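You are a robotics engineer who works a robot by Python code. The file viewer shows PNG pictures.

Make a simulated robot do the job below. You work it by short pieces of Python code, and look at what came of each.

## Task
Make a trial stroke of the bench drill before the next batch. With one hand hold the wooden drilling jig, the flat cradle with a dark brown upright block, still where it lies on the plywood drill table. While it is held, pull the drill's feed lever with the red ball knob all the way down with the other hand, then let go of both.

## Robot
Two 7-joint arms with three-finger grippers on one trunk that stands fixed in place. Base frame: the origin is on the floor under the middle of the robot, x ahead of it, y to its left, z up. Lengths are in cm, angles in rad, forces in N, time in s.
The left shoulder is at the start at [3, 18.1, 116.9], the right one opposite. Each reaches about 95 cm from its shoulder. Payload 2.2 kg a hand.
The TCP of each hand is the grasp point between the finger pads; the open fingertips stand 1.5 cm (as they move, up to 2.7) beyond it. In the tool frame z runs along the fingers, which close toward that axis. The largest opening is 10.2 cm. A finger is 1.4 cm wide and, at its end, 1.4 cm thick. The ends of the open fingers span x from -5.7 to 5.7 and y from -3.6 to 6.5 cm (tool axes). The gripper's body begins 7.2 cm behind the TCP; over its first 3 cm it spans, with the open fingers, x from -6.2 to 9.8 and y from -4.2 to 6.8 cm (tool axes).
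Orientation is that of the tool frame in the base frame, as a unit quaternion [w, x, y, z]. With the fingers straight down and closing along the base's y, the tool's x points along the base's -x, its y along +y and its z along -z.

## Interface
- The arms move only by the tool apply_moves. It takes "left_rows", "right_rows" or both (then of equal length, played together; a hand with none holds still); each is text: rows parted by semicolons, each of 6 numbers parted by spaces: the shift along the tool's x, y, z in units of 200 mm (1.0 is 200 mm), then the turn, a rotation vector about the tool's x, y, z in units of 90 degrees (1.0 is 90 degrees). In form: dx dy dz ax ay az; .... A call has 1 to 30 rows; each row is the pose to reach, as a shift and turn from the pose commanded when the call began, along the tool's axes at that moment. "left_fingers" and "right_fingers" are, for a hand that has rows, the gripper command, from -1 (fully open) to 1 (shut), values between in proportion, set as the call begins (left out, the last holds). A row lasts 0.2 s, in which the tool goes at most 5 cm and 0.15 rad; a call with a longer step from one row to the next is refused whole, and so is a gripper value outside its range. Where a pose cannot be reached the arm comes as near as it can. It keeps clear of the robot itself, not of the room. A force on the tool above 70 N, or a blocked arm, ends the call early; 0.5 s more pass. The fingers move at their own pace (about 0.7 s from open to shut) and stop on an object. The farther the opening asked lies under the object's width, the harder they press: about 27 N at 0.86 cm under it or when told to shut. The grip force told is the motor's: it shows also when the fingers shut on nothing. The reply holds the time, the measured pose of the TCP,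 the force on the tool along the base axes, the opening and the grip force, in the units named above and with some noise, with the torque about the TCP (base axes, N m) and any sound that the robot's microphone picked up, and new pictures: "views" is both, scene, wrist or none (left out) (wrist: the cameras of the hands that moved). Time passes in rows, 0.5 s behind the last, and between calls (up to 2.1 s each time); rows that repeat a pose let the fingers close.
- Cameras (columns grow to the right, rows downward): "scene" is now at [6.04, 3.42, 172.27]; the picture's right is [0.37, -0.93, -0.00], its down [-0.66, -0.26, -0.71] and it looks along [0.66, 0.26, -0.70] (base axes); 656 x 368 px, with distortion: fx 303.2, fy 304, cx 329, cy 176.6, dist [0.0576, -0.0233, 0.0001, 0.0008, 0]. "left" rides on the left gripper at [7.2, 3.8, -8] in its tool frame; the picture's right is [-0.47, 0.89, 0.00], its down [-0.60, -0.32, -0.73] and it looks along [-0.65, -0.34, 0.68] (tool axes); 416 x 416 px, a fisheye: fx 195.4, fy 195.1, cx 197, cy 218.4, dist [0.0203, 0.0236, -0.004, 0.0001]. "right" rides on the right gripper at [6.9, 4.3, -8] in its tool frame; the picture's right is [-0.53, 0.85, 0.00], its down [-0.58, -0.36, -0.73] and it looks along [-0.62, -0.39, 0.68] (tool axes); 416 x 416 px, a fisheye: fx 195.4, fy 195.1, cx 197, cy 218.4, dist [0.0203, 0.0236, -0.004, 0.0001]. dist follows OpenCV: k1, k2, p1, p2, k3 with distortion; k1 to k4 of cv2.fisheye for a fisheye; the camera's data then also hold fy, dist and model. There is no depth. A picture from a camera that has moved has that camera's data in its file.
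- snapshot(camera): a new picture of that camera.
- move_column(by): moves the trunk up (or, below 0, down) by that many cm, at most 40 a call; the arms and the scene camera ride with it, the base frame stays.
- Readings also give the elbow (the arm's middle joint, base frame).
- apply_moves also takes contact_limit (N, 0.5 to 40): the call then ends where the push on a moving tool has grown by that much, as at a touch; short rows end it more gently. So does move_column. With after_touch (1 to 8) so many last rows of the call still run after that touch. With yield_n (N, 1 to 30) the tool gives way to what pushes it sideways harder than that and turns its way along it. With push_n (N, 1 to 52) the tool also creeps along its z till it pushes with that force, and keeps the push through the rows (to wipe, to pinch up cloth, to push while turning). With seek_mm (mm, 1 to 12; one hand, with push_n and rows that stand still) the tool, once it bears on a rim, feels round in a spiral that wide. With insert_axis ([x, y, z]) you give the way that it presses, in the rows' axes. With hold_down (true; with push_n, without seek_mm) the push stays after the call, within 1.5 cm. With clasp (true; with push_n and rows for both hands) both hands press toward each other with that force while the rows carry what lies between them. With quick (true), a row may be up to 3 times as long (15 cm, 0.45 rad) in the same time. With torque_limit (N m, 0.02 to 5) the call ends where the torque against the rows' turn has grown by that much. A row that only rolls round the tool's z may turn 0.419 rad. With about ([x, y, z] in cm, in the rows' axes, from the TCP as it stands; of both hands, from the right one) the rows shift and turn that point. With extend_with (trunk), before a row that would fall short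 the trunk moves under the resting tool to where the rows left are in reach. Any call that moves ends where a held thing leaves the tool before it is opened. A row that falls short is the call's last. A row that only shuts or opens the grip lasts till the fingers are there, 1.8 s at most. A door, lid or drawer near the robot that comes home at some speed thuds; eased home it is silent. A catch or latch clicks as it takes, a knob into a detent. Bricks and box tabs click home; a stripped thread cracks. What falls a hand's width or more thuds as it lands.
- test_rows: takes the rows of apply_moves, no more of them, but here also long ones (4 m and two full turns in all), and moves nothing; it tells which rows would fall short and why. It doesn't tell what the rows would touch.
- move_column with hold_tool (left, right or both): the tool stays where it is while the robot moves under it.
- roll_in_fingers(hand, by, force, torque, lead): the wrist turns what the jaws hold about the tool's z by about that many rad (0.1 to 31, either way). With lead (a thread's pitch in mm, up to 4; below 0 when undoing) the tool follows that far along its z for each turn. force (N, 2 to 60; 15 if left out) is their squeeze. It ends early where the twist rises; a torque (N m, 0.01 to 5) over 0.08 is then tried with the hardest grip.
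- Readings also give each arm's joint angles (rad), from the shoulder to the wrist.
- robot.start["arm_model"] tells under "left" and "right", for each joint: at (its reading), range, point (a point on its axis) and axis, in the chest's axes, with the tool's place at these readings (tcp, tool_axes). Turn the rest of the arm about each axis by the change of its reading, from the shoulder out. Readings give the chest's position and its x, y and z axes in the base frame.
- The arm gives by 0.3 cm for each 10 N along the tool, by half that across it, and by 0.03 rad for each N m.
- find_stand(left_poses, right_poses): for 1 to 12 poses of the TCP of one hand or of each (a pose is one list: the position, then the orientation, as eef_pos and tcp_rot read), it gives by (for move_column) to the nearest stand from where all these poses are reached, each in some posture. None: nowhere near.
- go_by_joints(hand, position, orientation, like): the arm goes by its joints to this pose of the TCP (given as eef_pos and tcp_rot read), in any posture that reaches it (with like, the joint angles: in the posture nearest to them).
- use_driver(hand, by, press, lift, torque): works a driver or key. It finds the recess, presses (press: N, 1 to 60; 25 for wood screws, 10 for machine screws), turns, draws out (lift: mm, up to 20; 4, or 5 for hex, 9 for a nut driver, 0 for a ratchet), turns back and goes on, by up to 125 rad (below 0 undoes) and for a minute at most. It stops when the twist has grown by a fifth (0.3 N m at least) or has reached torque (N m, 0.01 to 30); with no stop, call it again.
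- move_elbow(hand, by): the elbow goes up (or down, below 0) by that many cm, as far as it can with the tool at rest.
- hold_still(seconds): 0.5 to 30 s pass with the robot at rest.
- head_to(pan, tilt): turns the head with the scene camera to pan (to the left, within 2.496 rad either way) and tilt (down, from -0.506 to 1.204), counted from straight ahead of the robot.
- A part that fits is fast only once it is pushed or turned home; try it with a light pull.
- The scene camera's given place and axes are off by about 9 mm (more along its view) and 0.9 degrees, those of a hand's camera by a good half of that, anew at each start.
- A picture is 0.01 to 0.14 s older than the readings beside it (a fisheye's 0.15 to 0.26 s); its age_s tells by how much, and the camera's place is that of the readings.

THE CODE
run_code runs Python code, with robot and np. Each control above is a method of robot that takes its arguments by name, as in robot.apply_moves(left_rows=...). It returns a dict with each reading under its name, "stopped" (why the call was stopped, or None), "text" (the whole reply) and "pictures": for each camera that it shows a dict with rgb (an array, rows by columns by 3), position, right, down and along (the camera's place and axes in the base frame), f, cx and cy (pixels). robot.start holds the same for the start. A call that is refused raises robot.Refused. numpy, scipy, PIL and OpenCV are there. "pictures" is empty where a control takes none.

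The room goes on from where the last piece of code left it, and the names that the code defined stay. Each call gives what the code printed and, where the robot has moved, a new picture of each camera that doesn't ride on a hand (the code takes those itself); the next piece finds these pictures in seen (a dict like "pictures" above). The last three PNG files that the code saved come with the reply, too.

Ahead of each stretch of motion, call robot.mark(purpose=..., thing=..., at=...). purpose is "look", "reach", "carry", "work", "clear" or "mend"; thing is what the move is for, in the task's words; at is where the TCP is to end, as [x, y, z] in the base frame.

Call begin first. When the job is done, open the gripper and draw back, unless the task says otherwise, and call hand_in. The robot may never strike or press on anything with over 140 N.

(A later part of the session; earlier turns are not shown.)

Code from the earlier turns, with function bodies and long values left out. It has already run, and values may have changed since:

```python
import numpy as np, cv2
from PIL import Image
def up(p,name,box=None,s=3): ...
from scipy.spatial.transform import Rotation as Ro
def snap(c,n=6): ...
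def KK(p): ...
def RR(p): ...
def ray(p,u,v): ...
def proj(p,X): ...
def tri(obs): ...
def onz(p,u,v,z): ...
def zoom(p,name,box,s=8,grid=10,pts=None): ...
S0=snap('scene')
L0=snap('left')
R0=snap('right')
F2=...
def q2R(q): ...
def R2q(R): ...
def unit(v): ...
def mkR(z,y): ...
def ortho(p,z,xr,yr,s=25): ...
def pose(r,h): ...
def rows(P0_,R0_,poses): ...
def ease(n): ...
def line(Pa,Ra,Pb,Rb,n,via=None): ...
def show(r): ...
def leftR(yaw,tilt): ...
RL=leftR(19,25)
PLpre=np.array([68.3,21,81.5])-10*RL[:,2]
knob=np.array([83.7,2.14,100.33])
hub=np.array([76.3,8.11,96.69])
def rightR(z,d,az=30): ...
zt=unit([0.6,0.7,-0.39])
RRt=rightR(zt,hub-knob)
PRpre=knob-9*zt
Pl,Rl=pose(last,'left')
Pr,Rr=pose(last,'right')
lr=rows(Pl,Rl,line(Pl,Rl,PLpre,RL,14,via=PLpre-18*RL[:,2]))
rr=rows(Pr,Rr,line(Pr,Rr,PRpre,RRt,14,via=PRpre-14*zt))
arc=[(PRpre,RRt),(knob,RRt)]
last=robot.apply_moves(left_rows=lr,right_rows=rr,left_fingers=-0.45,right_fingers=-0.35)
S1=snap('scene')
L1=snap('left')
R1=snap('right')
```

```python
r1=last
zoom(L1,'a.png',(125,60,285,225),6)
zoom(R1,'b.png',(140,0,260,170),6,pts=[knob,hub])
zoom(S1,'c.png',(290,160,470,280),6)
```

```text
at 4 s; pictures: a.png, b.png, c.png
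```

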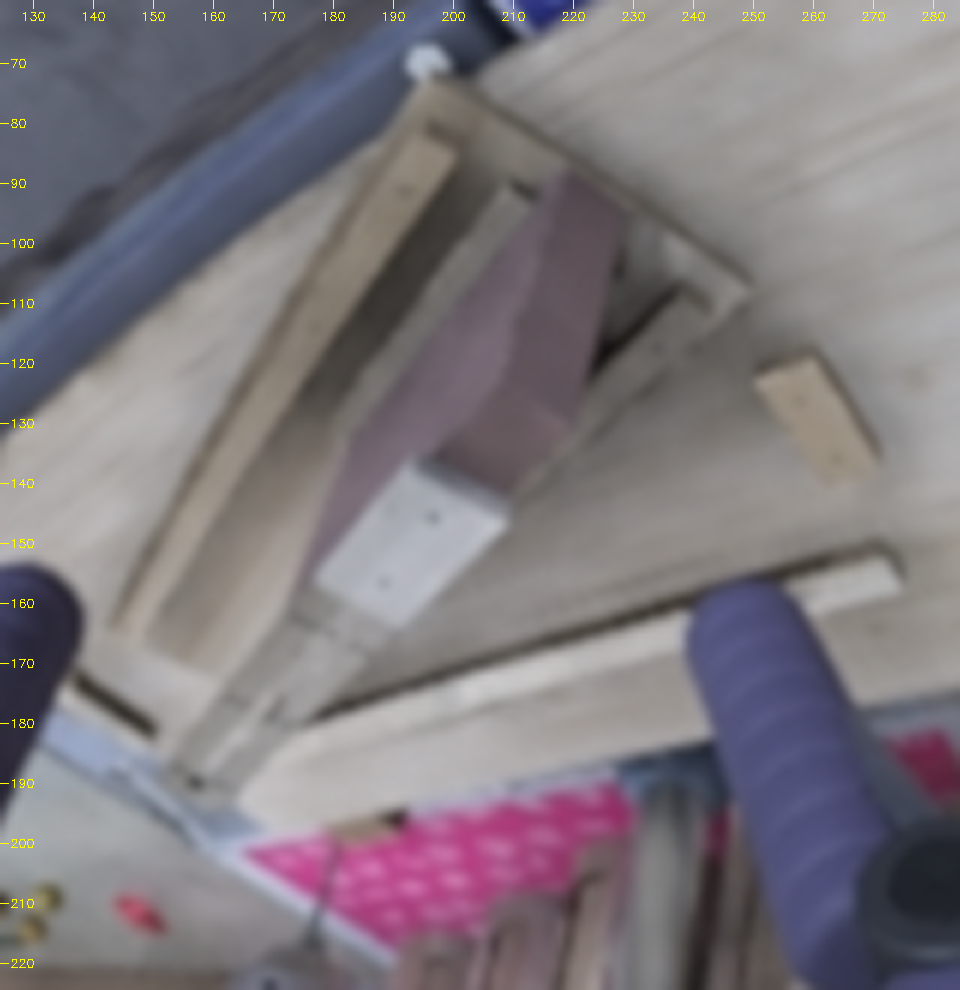

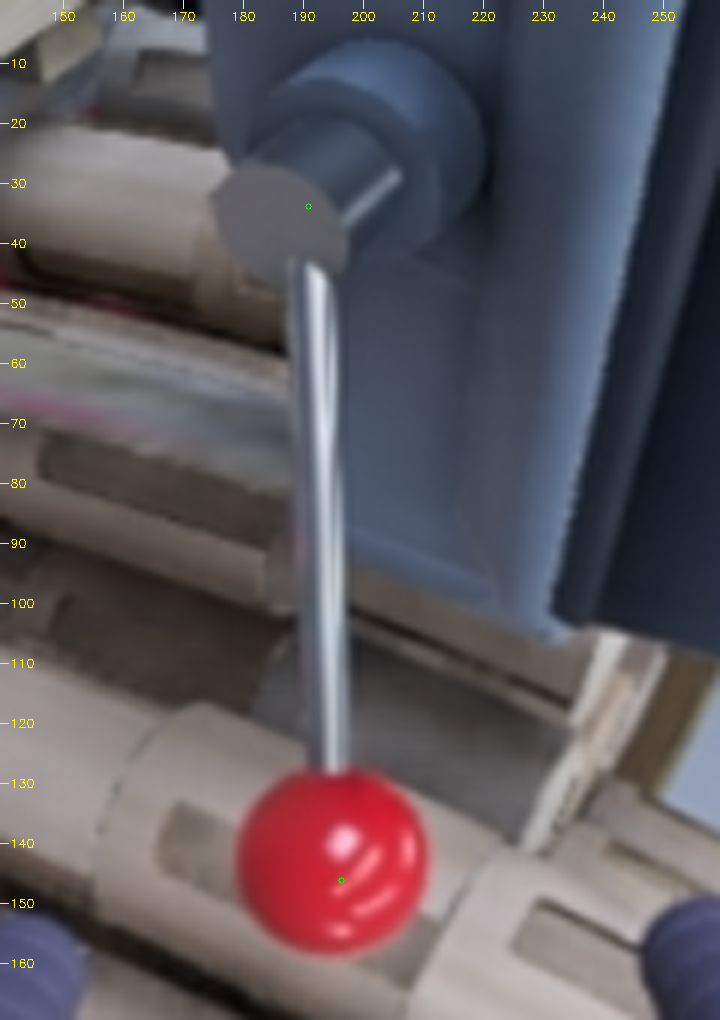

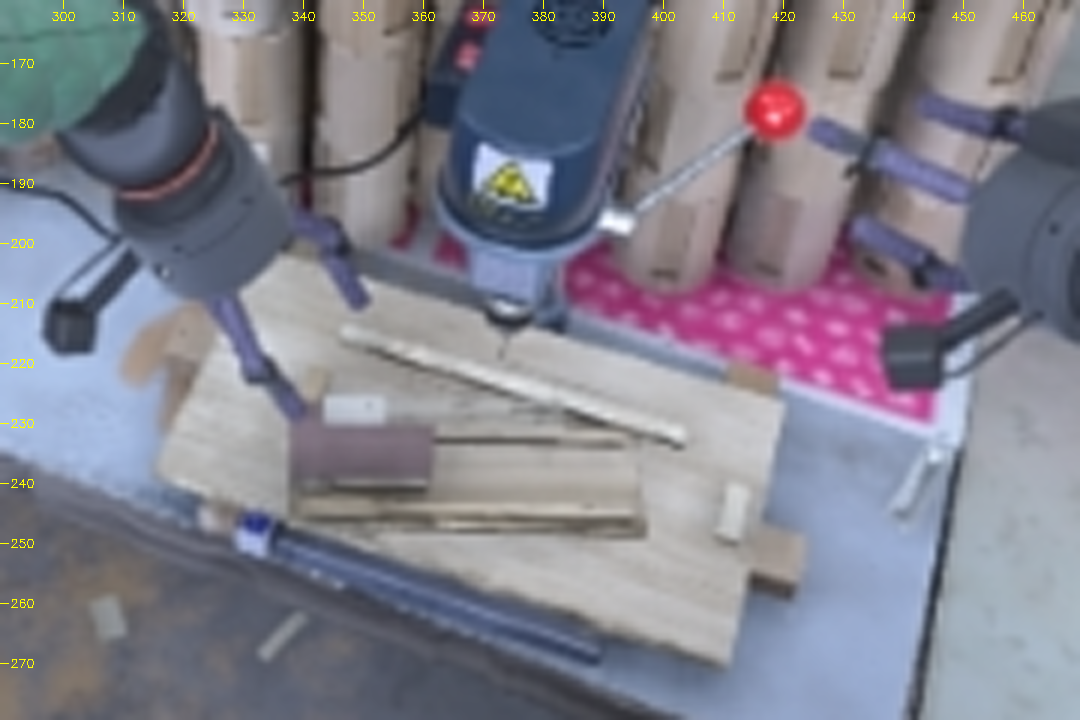

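```python
def tips(r,h,z=1.4):
    P,R=pose(r,h); rc=r[h+'_grip_width']/2+0.7
    return [P+R@np.array([rc*np.cos(a),rc*np.sin(a),z]) for a in np.radians([90,-30,210])]
zoom(L1,'a.png',(100,140,280,260),6,pts=tips(r1,'left'))
zoom(R1,'b.png',(115,135,295,255),6,pts=tips(r1,'right'))
zoom(S1,'c.png',(320,160,460,240),8,pts=tips(r1,'right')+tips(r1,'left'))
print(proj(L1,tips(r1,'left')),proj(R1,tips(r1,'right')))
```

```text
[[261.09721193 174.00840413]
 [135.65602036 169.09854597]
 [194.88434797 238.45447198]] [[255.13151788 171.26658677]
 [136.07911563 175.56944375]
 [198.71344768 237.1287422 ]]
at 4 s; pictures: a.png, b.png, c.png
```

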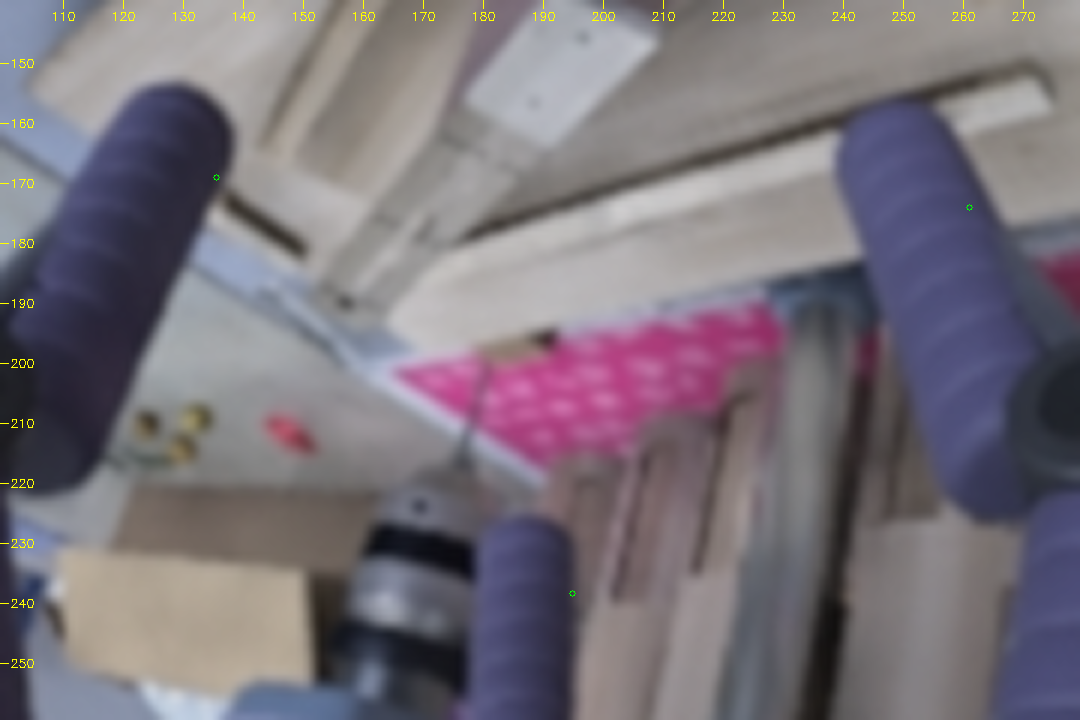

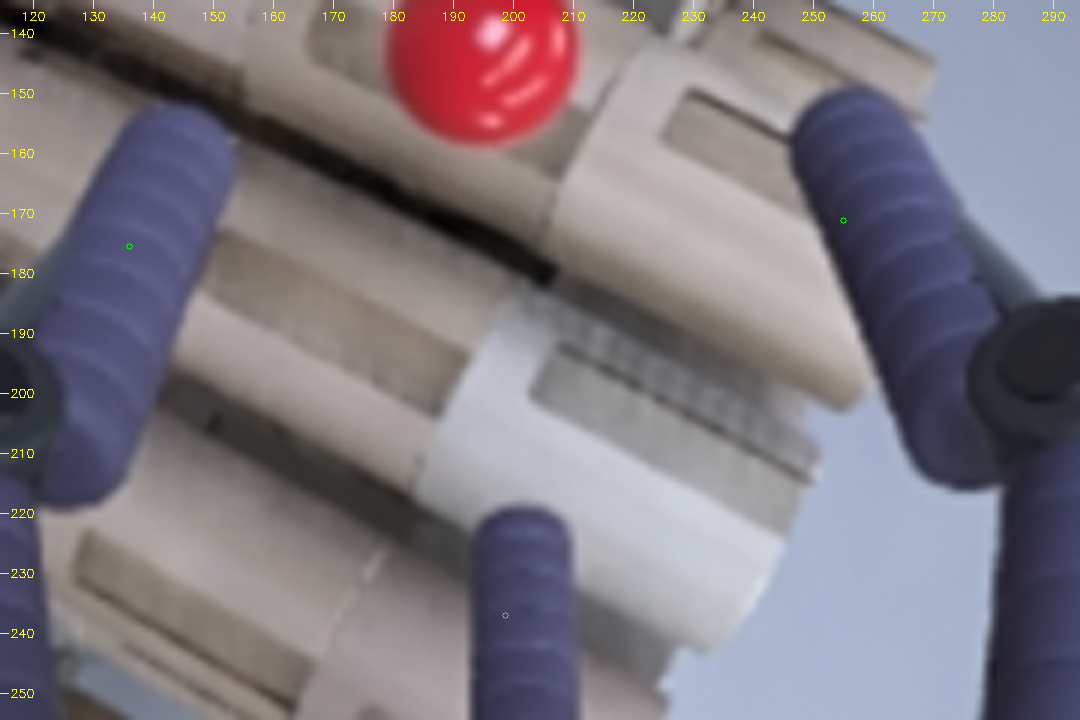

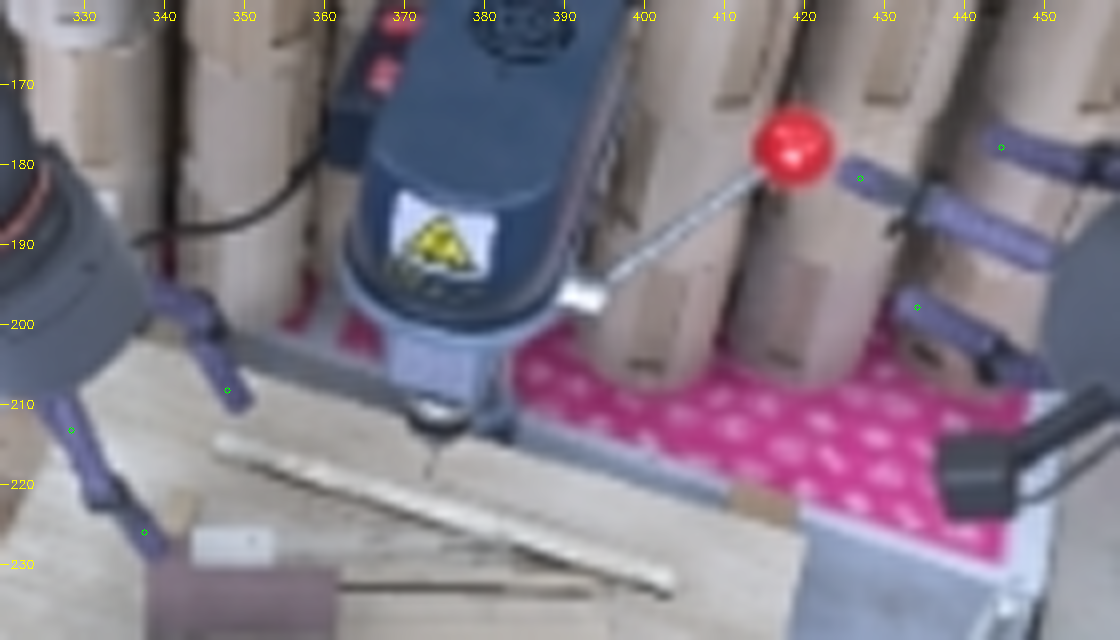

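```python
from scipy.optimize import least_squares
V={'S0':S0,'S1':S1,'L0':L0,'L1':L1,'R0':R0,'R1':R1}
OB={
'knob':[('S0',418.7,177.8),('S1',418.7,177.8),('L0',137.5,234.0),('R0',330.7,147),('R1',195,143)],
'hubend':[('S1',395,197),('R0',337.8,108.7),('R1',186.3,37.3)],
'ply_FR':[('S0',420.3,226.7),('R0',282.5,122),('R1',32,117.5)],
'ply_NR':[('S0',411,269.5),('R0',261.5,72),('L1',104.5,153.5)],
'ply_FL':[('S0',333,201),('L0',218,157),('L1',334.5,164.5)],
'ply_NL':[('S0',315.5,237.5),('L0',193,110.3),('L1',284.5,29.5)],
'vent':[('S0',384.7,162.6),('L0',152.5,233),('R0',381.8,129.4)],
'warn':[('S0',374.3,190.5),('L0',129.5,200.5),('R0',372.3,83.3)],
'wNL':[('L1',193.5,137),('S0',343.5,228.8),('L0',165.5,139.5),('R0',343.5,54.7)],
'wFL':[('L1',209.5,146),('S0',343.5,225.3),('L0',170.7,142.3),('R0',346.5,59)],
'wFR':[('L1',191,164.5),('S0',353.7,225.3),('L0',163.5,150.3),('R0',339,65.3)],
'wNR':[('L1',176.7,156),('S0',353.7,229),('L0',158.8,147.2),('R0',335.7,61)],
'smallblk':[('S0',411.6,244.5),('L0',128,175.5),('R0',277.5,96.7)],
'stopL':[('L1',260.5,129.8),('L0',186.7,143),('R0',343.3,69.5),('S0',341.7,223.5)],
'ear_r':[('S0',397,157),('L0',154,243.5),('R0',371.5,148),('R1',286,117)],
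'ear_l':[('S0',378,152.7),('L0',171.5,238),('R0',391,140.5)],
'jigNR':[('S0',396.7,247),('L0',132,164),('R0',286,82.5)],
'jigNL':[('S0',338,245.5),('L0',167,123.5),('R0',331,44),('L1',197,72)],
'fenceL':[('S0',346.3,214.5),('L0',192,155),('L1',273.5,155)],
'fenceR':[('S0',403.5,231.5),('R0',291.7,103),('R1',34,66)],
'st1':[('S0',417,129.3),('L0',167.5,275),('R0',365.5,197)],
'st0':[('S0',381,151),('L0',190.3,237),('R0',376,155.5)],
'bit':[('S1',373,219.5),('L1',180.5,200)],
}
TIP=[('L1','left',90,249,164),('L1','left',-30,128.5,161),('L1','left',210,187,231.5),
('R1','right',90,256.3,157),('R1','right',-30,144.3,159.5),('R1','right',210,202,224.5),
('S1','left',210,349.5,210.3),('S1','left',-30,339,228.5),('S1','right',90,424.7,180.8),('S1','right',-30,432,196.5),('S1','right',210,442.5,177)]
def corr(p,c):
    q=dict(p); R=RR(p); U,_,Vt=np.linalg.svd(R); R=U@Vt; q['position']=p['position']+R@c[:3]; R=R@Ro.from_rotvec(c[3:]).as_matrix()
    q['right'],q['down'],q['along']=R.T; return q
names=list(OB); X0=np.array([tri([(V[v],a,b) for v,a,b in OB[k]])[0] for k in names])
ci={'S':0,'L':1,'R':2}
def res(x,verbose=False):
    C=x[:18].reshape(3,6); zt_=x[18]; X=x[19:].reshape(-1,3); W={k:corr(p,C[ci[k[0]]]) for k,p in V.items()}; o=[]
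    for k,P in zip(names,X):
        e=[(proj(W[v],P)[0]-[a,b]) for v,a,b in OB[k]]
        for (v,_,_),ee in zip(OB[k],e): o+=list(ee/(1.2 if v in('L1','R1') else .6))
        if verbose: print(k,P.round(2),np.linalg.norm(e,axis=1).round(1))
    for v,h,a,uu,vv in TIP:
        P=tips(r1,h,zt_)[[90,-30,210].index(a)]; e=proj(W[v],P)[0]-[uu,vv]; o+=list(e/(1.5 if v[0]!='S' else .7))
        if verbose: print(v,h,a,e.round(1))
    o+=list((C/np.array([[.6,.6,.9,.01,.01,.01],[.35]*3+[.006]*3,[.35]*3+[.006]*3])).ravel()); o.append((zt_-2.2)/.3)
    return np.array(o)
sol=least_squares(res,np.r_[np.zeros(18),2.2,X0.ravel()],loss='soft_l1',x_scale='jac')
res(sol.x,True); CC=sol.x[:18].reshape(3,6); print(CC.round(3),sol.x[18])
PT=dict(zip(names,sol.x[19:].reshape(-1,3))); W={k:corr(p,CC[ci[k[0]]]) for k,p in V.items()}
```

```text
knob [84.37  2.12 99.78] [0.2 0.2 0.  0.1 0.3]
hubend [76.84  7.88 95.9 ] [0.4 1.  0.8]
ply_FR [84.34 -3.19 75.56] [0.7 0.2 1.2]
ply_NR [65.27 -3.24 74.98] [0.3 0.4 0.6]
ply_FL [84.46 32.51 75.28] [0.3 0.6 0.3]
ply_NL [65.21 32.54 74.96] [0.3 0.3 0.6]
vent [ 79.72  13.41 106.83] [0.3 0.3 0.1]
warn [ 69.43  13.6  104.17] [0.3 0.1 0.1]
wNL [67.62 22.17 82.5 ] [0.4 0.4 0.5 0.2]
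wFL [69.19 22.84 82.52] [0.2 0.2 0.1 0.1]
wFR [70.32 19.43 82.75] [0.4 0.3 0.2 0.2]
wNR [68.72 18.79 82.61] [0.2 0.4 0.1 0.2]
smallblk [74.72 -1.73 75.95] [0.1 0.1 0.1]
stopL [74.38 25.17 75.84] [0.3 0.2 0.1 0.1]
ear_r [ 83.98  10.39 106.7 ] [0.2 1.  0.3 1.3]
ear_l [ 83.9   16.65 106.78] [0.  0.5 0.5]
jigNR [71.53  3.   75.8 ] [0.6 0.1 0.4]
jigNL [64.7  23.14 75.57] [0.2 1.  0.4 1.8]
fenceL [79.11 24.8  76.02] [0.3 0.7 0.4]
fenceR [78.95  2.15 76.38] [0.  0.6 1. ]
st1 [ 96.64   6.8  109.88] [0.5 0.2 0.2]
st0 [ 92.97  17.15 100.38] [0.2 0.3 0.6]
bit [74.76 13.54 83.67] [0.4 0.6]
L1 left 90 [-0.6  0.1]
L1 left -30 [ 0.2 -0.6]
L1 left 210 [ 0.2 -2.4]
R1 right 90 [-0.5  0.6]
R1 right -30 [0.9 1.2]
R1 right 210 [ 0.3 -1.5]
S1 left 210 [-0.6 -0.2]
S1 left -30 [-0.4 -0.5]
S1 right 90 [ 0.6 -0. ]
S1 right -30 [0.5 0.3]
S1 right 210 [ 0.3 -0.2]
[[ 0.054  0.118  0.347  0.002  0.     0.006]
 [ 0.675  0.076  0.084 -0.004 -0.002 -0.   ]
 [-0.262  0.527 -0.188  0.001 -0.003 -0.007]] 2.218425576182336
at 4 s; pictures: none, as the robot has not moved
```

```python
knob=PT['knob'].copy(); hub=PT['hubend'].copy()
wc=np.mean([PT[k] for k in ['wNL','wFL','wFR','wNR']],0)
yaw=18.5; a=np.radians(yaw); n=np.array([np.cos(a),np.sin(a),0]); u=np.array([np.sin(a),-np.cos(a),0])
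def face(p,off,s=40):
    us=np.arange(-7,12,1/s); zs=np.arange(85,74,-1/s); U,Z=np.meshgrid(us,zs)
    P=np.array([wc[0],wc[1],0])+off*n+U.ravel()[:,None]*u+Z.ravel()[:,None]*np.array([0,0,1])
    uv=proj(p,P).astype(np.float32); im=cv2.remap(p['rgb'],uv[:,0].reshape(U.shape),uv[:,1].reshape(U.shape),cv2.INTER_CUBIC)
    for x in range(-6,12): cv2.putText(im,'|%d'%x,(int((x+7)*s)-1,12),0,.4,(255,0,0),1)
    for z in range(75,85): cv2.putText(im,'-%d'%z,(0,int((85-z)*s)+4),0,.4,(255,0,0),1)
    return im
Image.fromarray(np.vstack([face(W[k],-.9) for k in ['S0','L1','R0']])).save('a.png')
def onplane(p,uu,vv,P,N):
    d=ray(p,uu,vv); return p['position']+d*((P-p['position'])@N)/(d@N)
loc=lambda X: np.array([(X-wc)@u,(X-wc)@n,X[2]]).round(2)
for px in [(218.5,87.5),(208.5,122),(198,135.5),(182,134)]: print(px,loc(onplane(W['L1'],*px,wc-.9*n,n)))
for px in [(228.5,94),(221,129.5)]: print(px,loc(onplane(W['L1'],*px,wc+.9*n,n)))
Image.fromarray(ortho(W['L1'],82.5,(62,78),(6,28),40)).save('b.png')
print(wc,loc(W['L1']['position']))
```

```text
(218.5, 87.5) [-4.18 -0.9  76.81]
(208.5, 122) [-4.51 -0.9  82.87]
(198, 135.5) [-3.04 -0.9  83.33]
(182, 134) [ 3.5  -0.9  77.85]
(228.5, 94) [-2.98  0.9  74.62]
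(221, 129.5) [-3.29  0.9  81.34]
[68.96155105 20.80554749 82.59358066] [-14.51  -4.48  95.02]
at 4 s; pictures: a.png, b.png
```

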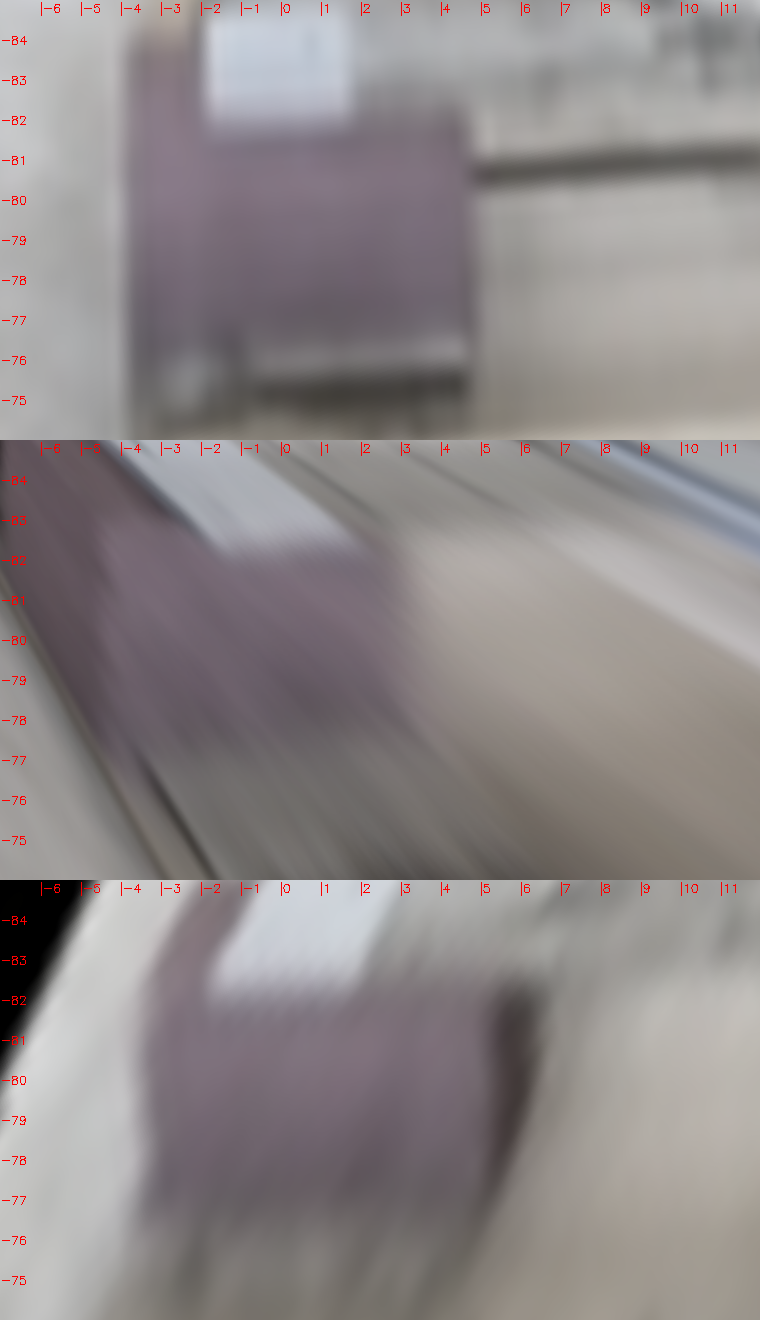

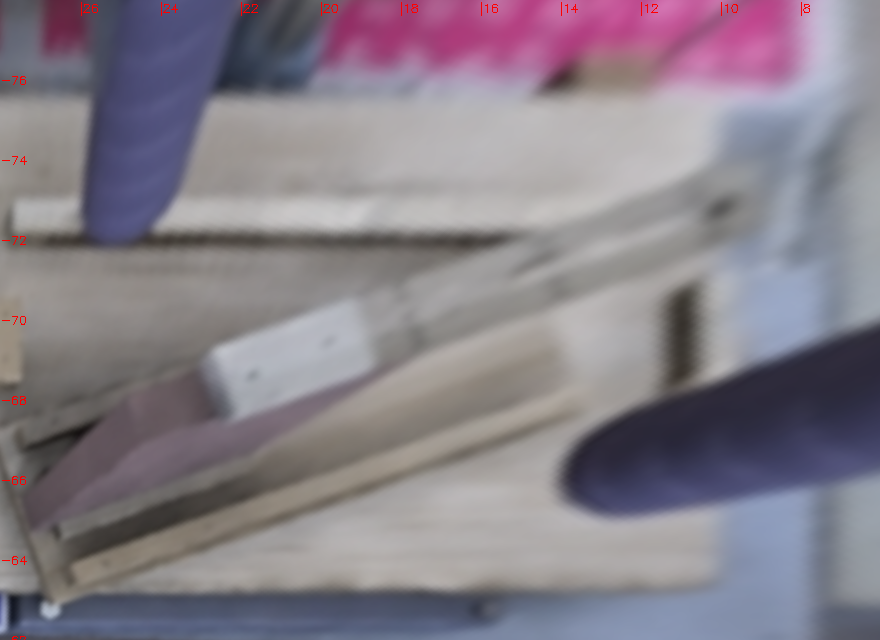

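```python
RL2=leftR(18.5,25)
PL=np.array([wc[0],wc[1],81.2])+0.47*n-0.2*u
RR2=rightR(zt,hub-knob); PR=knob-0.8*zt
robot.mark(purpose='reach',thing='upright block of the drilling jig (left hand) and red ball knob (right hand)',at=[float(v) for v in PL])
lr=rows(PLpre,RL,line(PLpre,RL,PL,RL2,8,via=PL-6*RL2[:,2])); rr=rows(PRpre,RRt,line(PRpre,RRt,PR,RR2,8,via=PR-5*zt))
last=robot.apply_moves(left_rows=lr,right_rows=rr,left_fingers=-0.17,right_fingers=-0.1)
show(last); print(PL,PR)
def cs(c): return corr(snap(c),CC[['scene','left','right'].index(c)])
S2=cs('scene');L2=cs('left');R2=cs('right'); r2=last
WP=[PT[k] for k in ['wNL','wFL','wFR','wNR']]
zoom(L2,'a.png',(70,60,330,330),4,20,pts=WP);zoom(R2,'b.png',(70,20,330,330),3,20,pts=[knob,hub]);zoom(S2,'c.png',(290,150,470,280),6)
```

```text
stopped: None
t: 6.4
left_eef_pos: [69.37, 20.92, 81.32]
left_tcp_rot: [0.089, 0.1, 0.971, -0.196]
left_wrist_force: [0.0, 0.3, 0.3]
left_moment: [-0.02, 0.01, -0.02]
left_grip_width: 5.82
left_finger_force: 0.1
left_joint angles: [0.251, 1.089, 0.239, 0.929, 0.138, 0.771, -0.576]
left_elbow: [37.74, 29.91, 122.82]
right_eef_pos: [83.83, 1.65, 100.12]
right_tcp_rot: [0.399, -0.081, 0.829, 0.383]
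right_wrist_force: [0.4, 0.0, 0.2]
right_moment: [0.0, -0.01, -0.01]
right_grip_width: 5.36
right_finger_force: 0.0
right_joint angles: [-0.012, 1.045, 0.483, 0.581, 1.194, 0.593, -1.218]
right_elbow: [38.09, -19.81, 123.18]
left joints allow a turn about the tool's z of: [2.443, -3.491]
right joints allow a turn about the tool's z of: [4.363, -2.094]
trunk travel left (down, up): [-25.3, 28.7]
chest position: [0.62, 0.13, 116.76]
chest axes: [[1.0, 0.0, -0.0045], [0.0, 1.0, -0.0006], [0.0045, 0.0006, 1.0]]
head pan, tilt: [0.377, 0.778]
[69.34380224 21.14434541 81.2       ] [ 83.8856071    1.55679284 100.0897785 ]
at 6 s; pictures: scene, a.png, b.png, c.png
```

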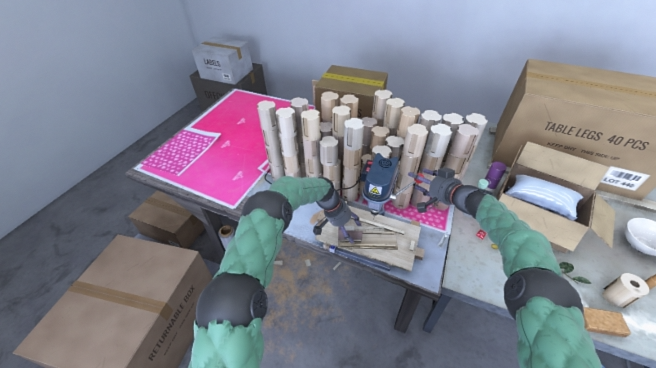

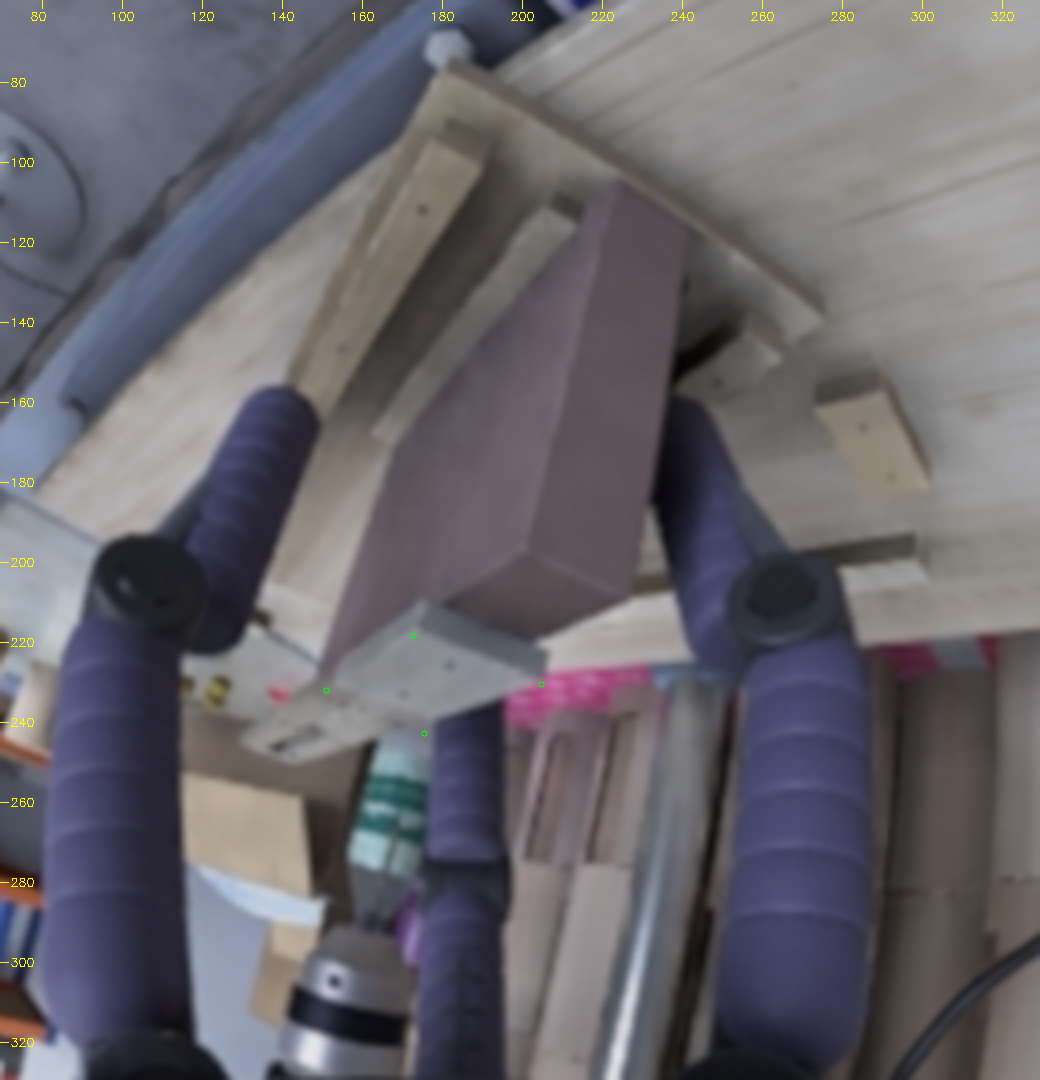

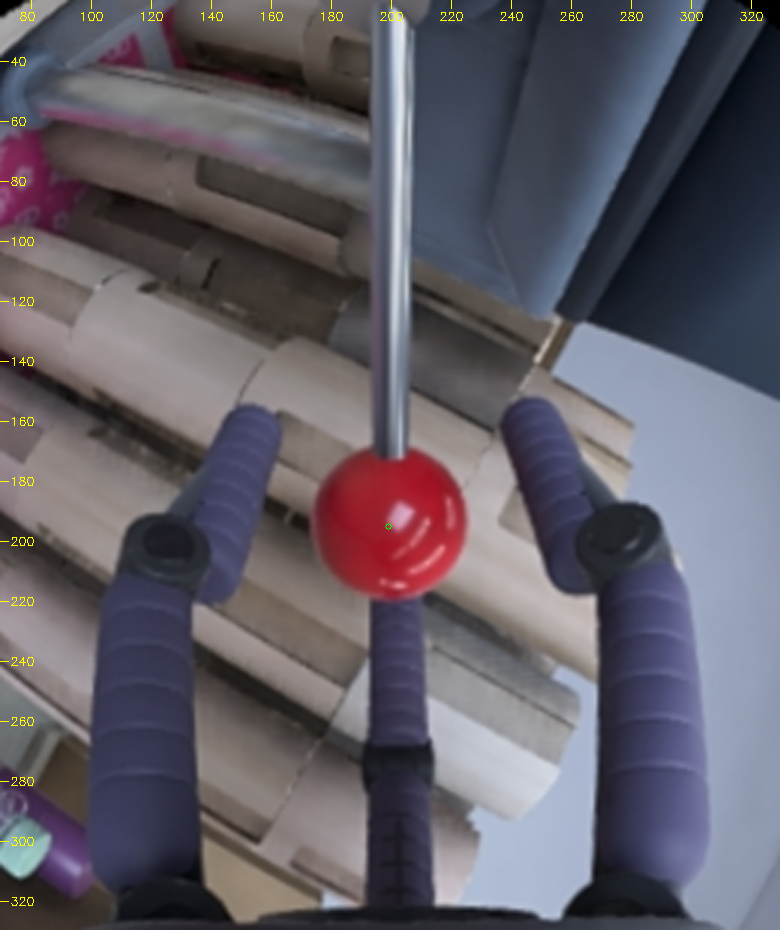

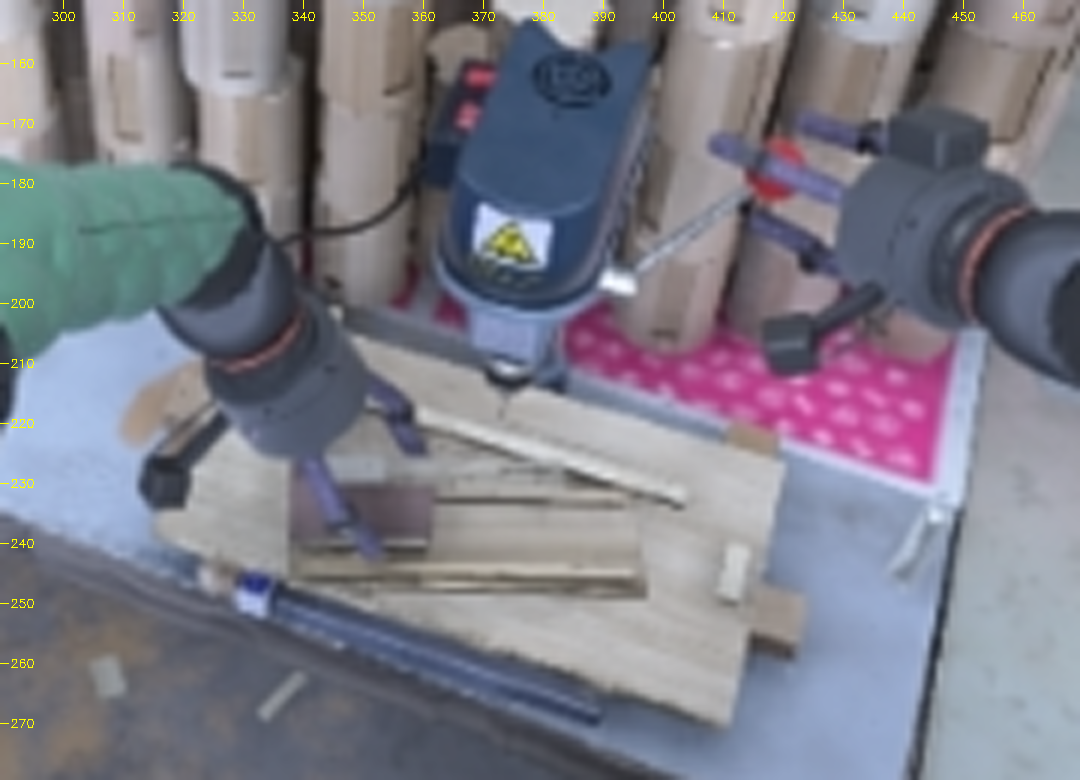

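```python
for nm,a1,a2 in [('bN',(208.5,122),(202,198)),('bF',(221,129.5),(227,208.5)),('cNL',(193.5,137),(174,216)),('cFL',(209.5,146),(205,227)),('cNR',(176.7,156),(151.5,230)),('botN',(218.5,87.5),(223,103.5)),('nail1',(196.7,145.7),(181.7,225.7)),('nail2',(188.5,156.5),(170.3,232.8)),('hole',(157,189.5),(141,245))]:
    X,e=tri([(W['L1'],*a1),(L2,*a2)]); print(nm,loc(X),e)
print('tcp',loc(np.array(r2['left_eef_pos'])),[loc(t) for t in tips(r2,'left',2.3)])
print(tri([(W['R1'],195,143),(R2,199.5,194),(W['R0'],330.7,147),(W['S0'],418.7,177.8)]))
d=np.linalg.norm(knob-R2['position']); print(2*d*np.sin(np.arccos(ray(R2,173.5,194)@ray(R2,225.3,194))/2))
```

```text
bN [-3.87 -0.65 82.08] [0.02, 0.02]
bF [-3.77  0.65 81.95] [0.02, 0.02]
cNL [-1.6  -0.8  82.33] [0.01, 0.01]
cFL [-1.52  0.99 82.21] [0.0, 0.0]
cNR [ 2.07 -0.83 82.42] [0.0, 0.0]
botN [-3.36 -0.57 75.3 ] [0.04, 0.04]
nail1 [-0.83  0.   82.37] [0.0, 0.0]
nail2 [ 1.26  0.18 82.37] [0.01, 0.01]
hole [12.48  0.51 81.92] [0.17, 0.17]
tcp [2.000e-02 4.200e-01 8.132e+01] [array([-1.84,  2.24, 77.92]), array([ 0.97, -3.19, 79.23]), array([ 3.83,  2.21, 80.55])]
(array([84.36,  2.13, 99.78]), [0.03, 0.05, 0.02, 0.08])
3.2029300094792164
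at 6 s; pictures: none, as the robot has not moved
```

```python
P,R=pose(r2,'right')
for ang,pxs in [(90,[(246.5,160),(262,206)]),(-30,[(154,162),(138,209)])]:
    a_=np.radians(ang); N=R@np.array([-np.sin(a_),np.cos(a_),0])
    for px in pxs:
        X=R.T@(onplane(R2,*px,P,N)-P); print(ang,px,np.hypot(*X[:2]).round(2),X[2].round(2))
pts=[t for z in [2.4,1,0,-1,-2] for t in tips(r2,'right',z)]
zoom(R2,'a.png',(100,130,310,300),5,20,pts=pts)
pts=[t for z in [2.4,1,0,-1,-2] for t in tips(r2,'left',z)]
zoom(L2,'b.png',(80,130,300,300),5,20,pts=pts)
```

```text
90 (246.5, 160) 3.38 1.99
90 (262, 206) 3.33 -2.17
-30 (154, 162) 3.3 2.13
-30 (138, 209) 3.33 -2.17
at 6 s; pictures: a.png, b.png
```

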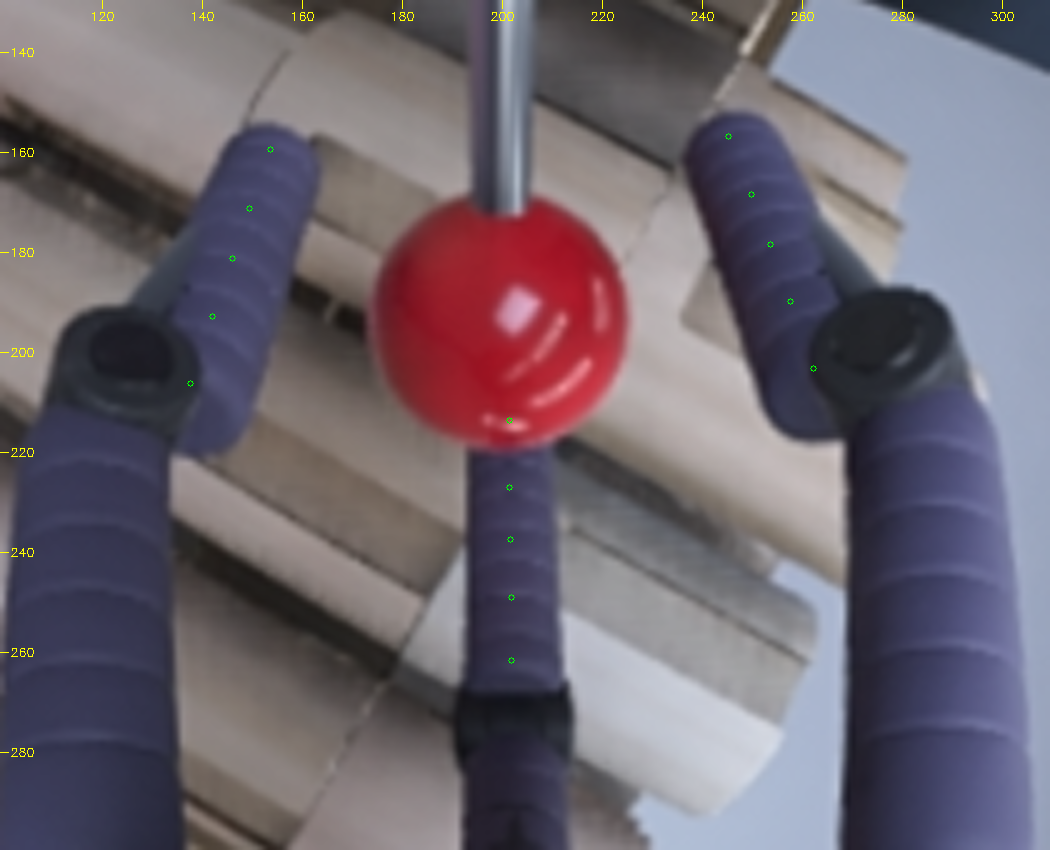

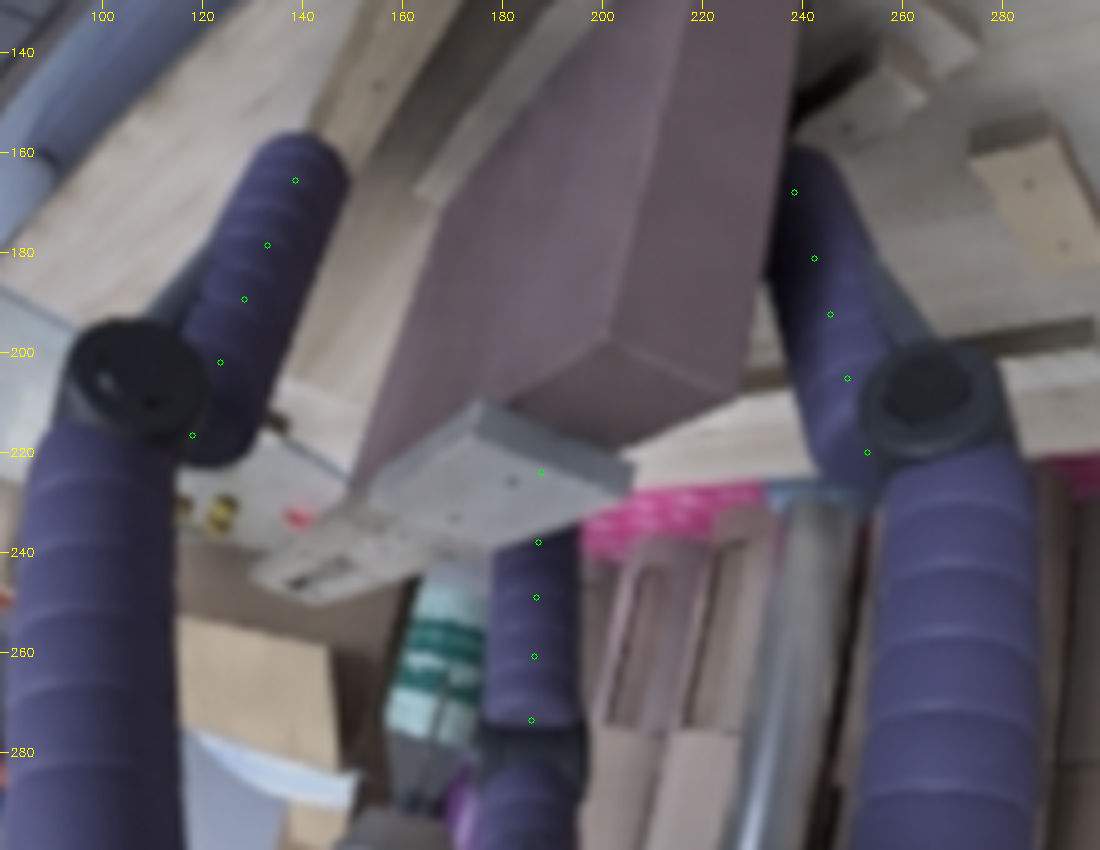

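```python
PL3=PL+1.15*u+0.16*n; RL3=leftR(19,25)
robot.mark(purpose='reach',thing='grip the drilling jig by its block (left hand) and the red ball knob (right hand)',at=[float(v) for v in PL3])
lr=rows(PL,RL2,[(PL3,RL3)]*4); rr=rows(PR,RR2,[(PR,RR2)]*4)
last=robot.apply_moves(left_rows=lr,right_rows=rr,left_fingers=0.64,right_fingers=0.43)
show(last)
S3=cs('scene');L3=cs('left');R3=cs('right'); r3=last
JP=WP+[PT['jigNL'],PT['jigNR'],PT['bit']]
zoom(L3,'a.png',(70,60,330,330),4,20,pts=JP);zoom(R3,'b.png',(70,20,330,330),3,20,pts=[knob,hub]);zoom(S3,'c.png',(290,150,470,280),6,pts=JP)
```

```text
stopped: None
t: 7.7
left_eef_pos: [69.99, 20.0, 81.18]
left_tcp_rot: [0.089, 0.096, 0.971, -0.198]
left_wrist_force: [0.3, 0.0, 0.6]
left_mean force: [0.16, -0.08, -0.03]
left_moment: [-0.06, -0.03, -0.03]
left_grip_width: 2.4
left_finger_force: 23.8
left_joint angles: [0.236, 1.114, 0.229, 0.904, 0.136, 0.778, -0.55]
left_elbow: [37.98, 29.0, 122.16]
right_eef_pos: [83.76, 1.55, 100.06]
right_tcp_rot: [0.397, -0.081, 0.83, 0.384]
right_wrist_force: [-0.6, 1.8, 0.4]
right_mean force: [-0.91, 0.72, -0.19]
right_moment: [-0.07, 0.04, -0.04]
right_grip_width: 3.07
right_finger_force: 10.0
right_joint angles: [-0.012, 1.045, 0.485, 0.583, 1.192, 0.593, -1.216]
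right_elbow: [37.86, -19.89, 122.96]
left joints allow a turn about the tool's z of: [2.443, -3.491]
right joints allow a turn about the tool's z of: [4.363, -2.094]
trunk travel left (down, up): [-25.3, 28.7]
chest position: [0.54, 0.09, 116.75]
chest axes: [[1.0, 0.0001, -0.0047], [-0.0001, 1.0, -0.0008], [0.0047, 0.0008, 1.0]]
head pan, tilt: [0.377, 0.778]
at 8 s; pictures: scene, a.png, b.png, c.png
```

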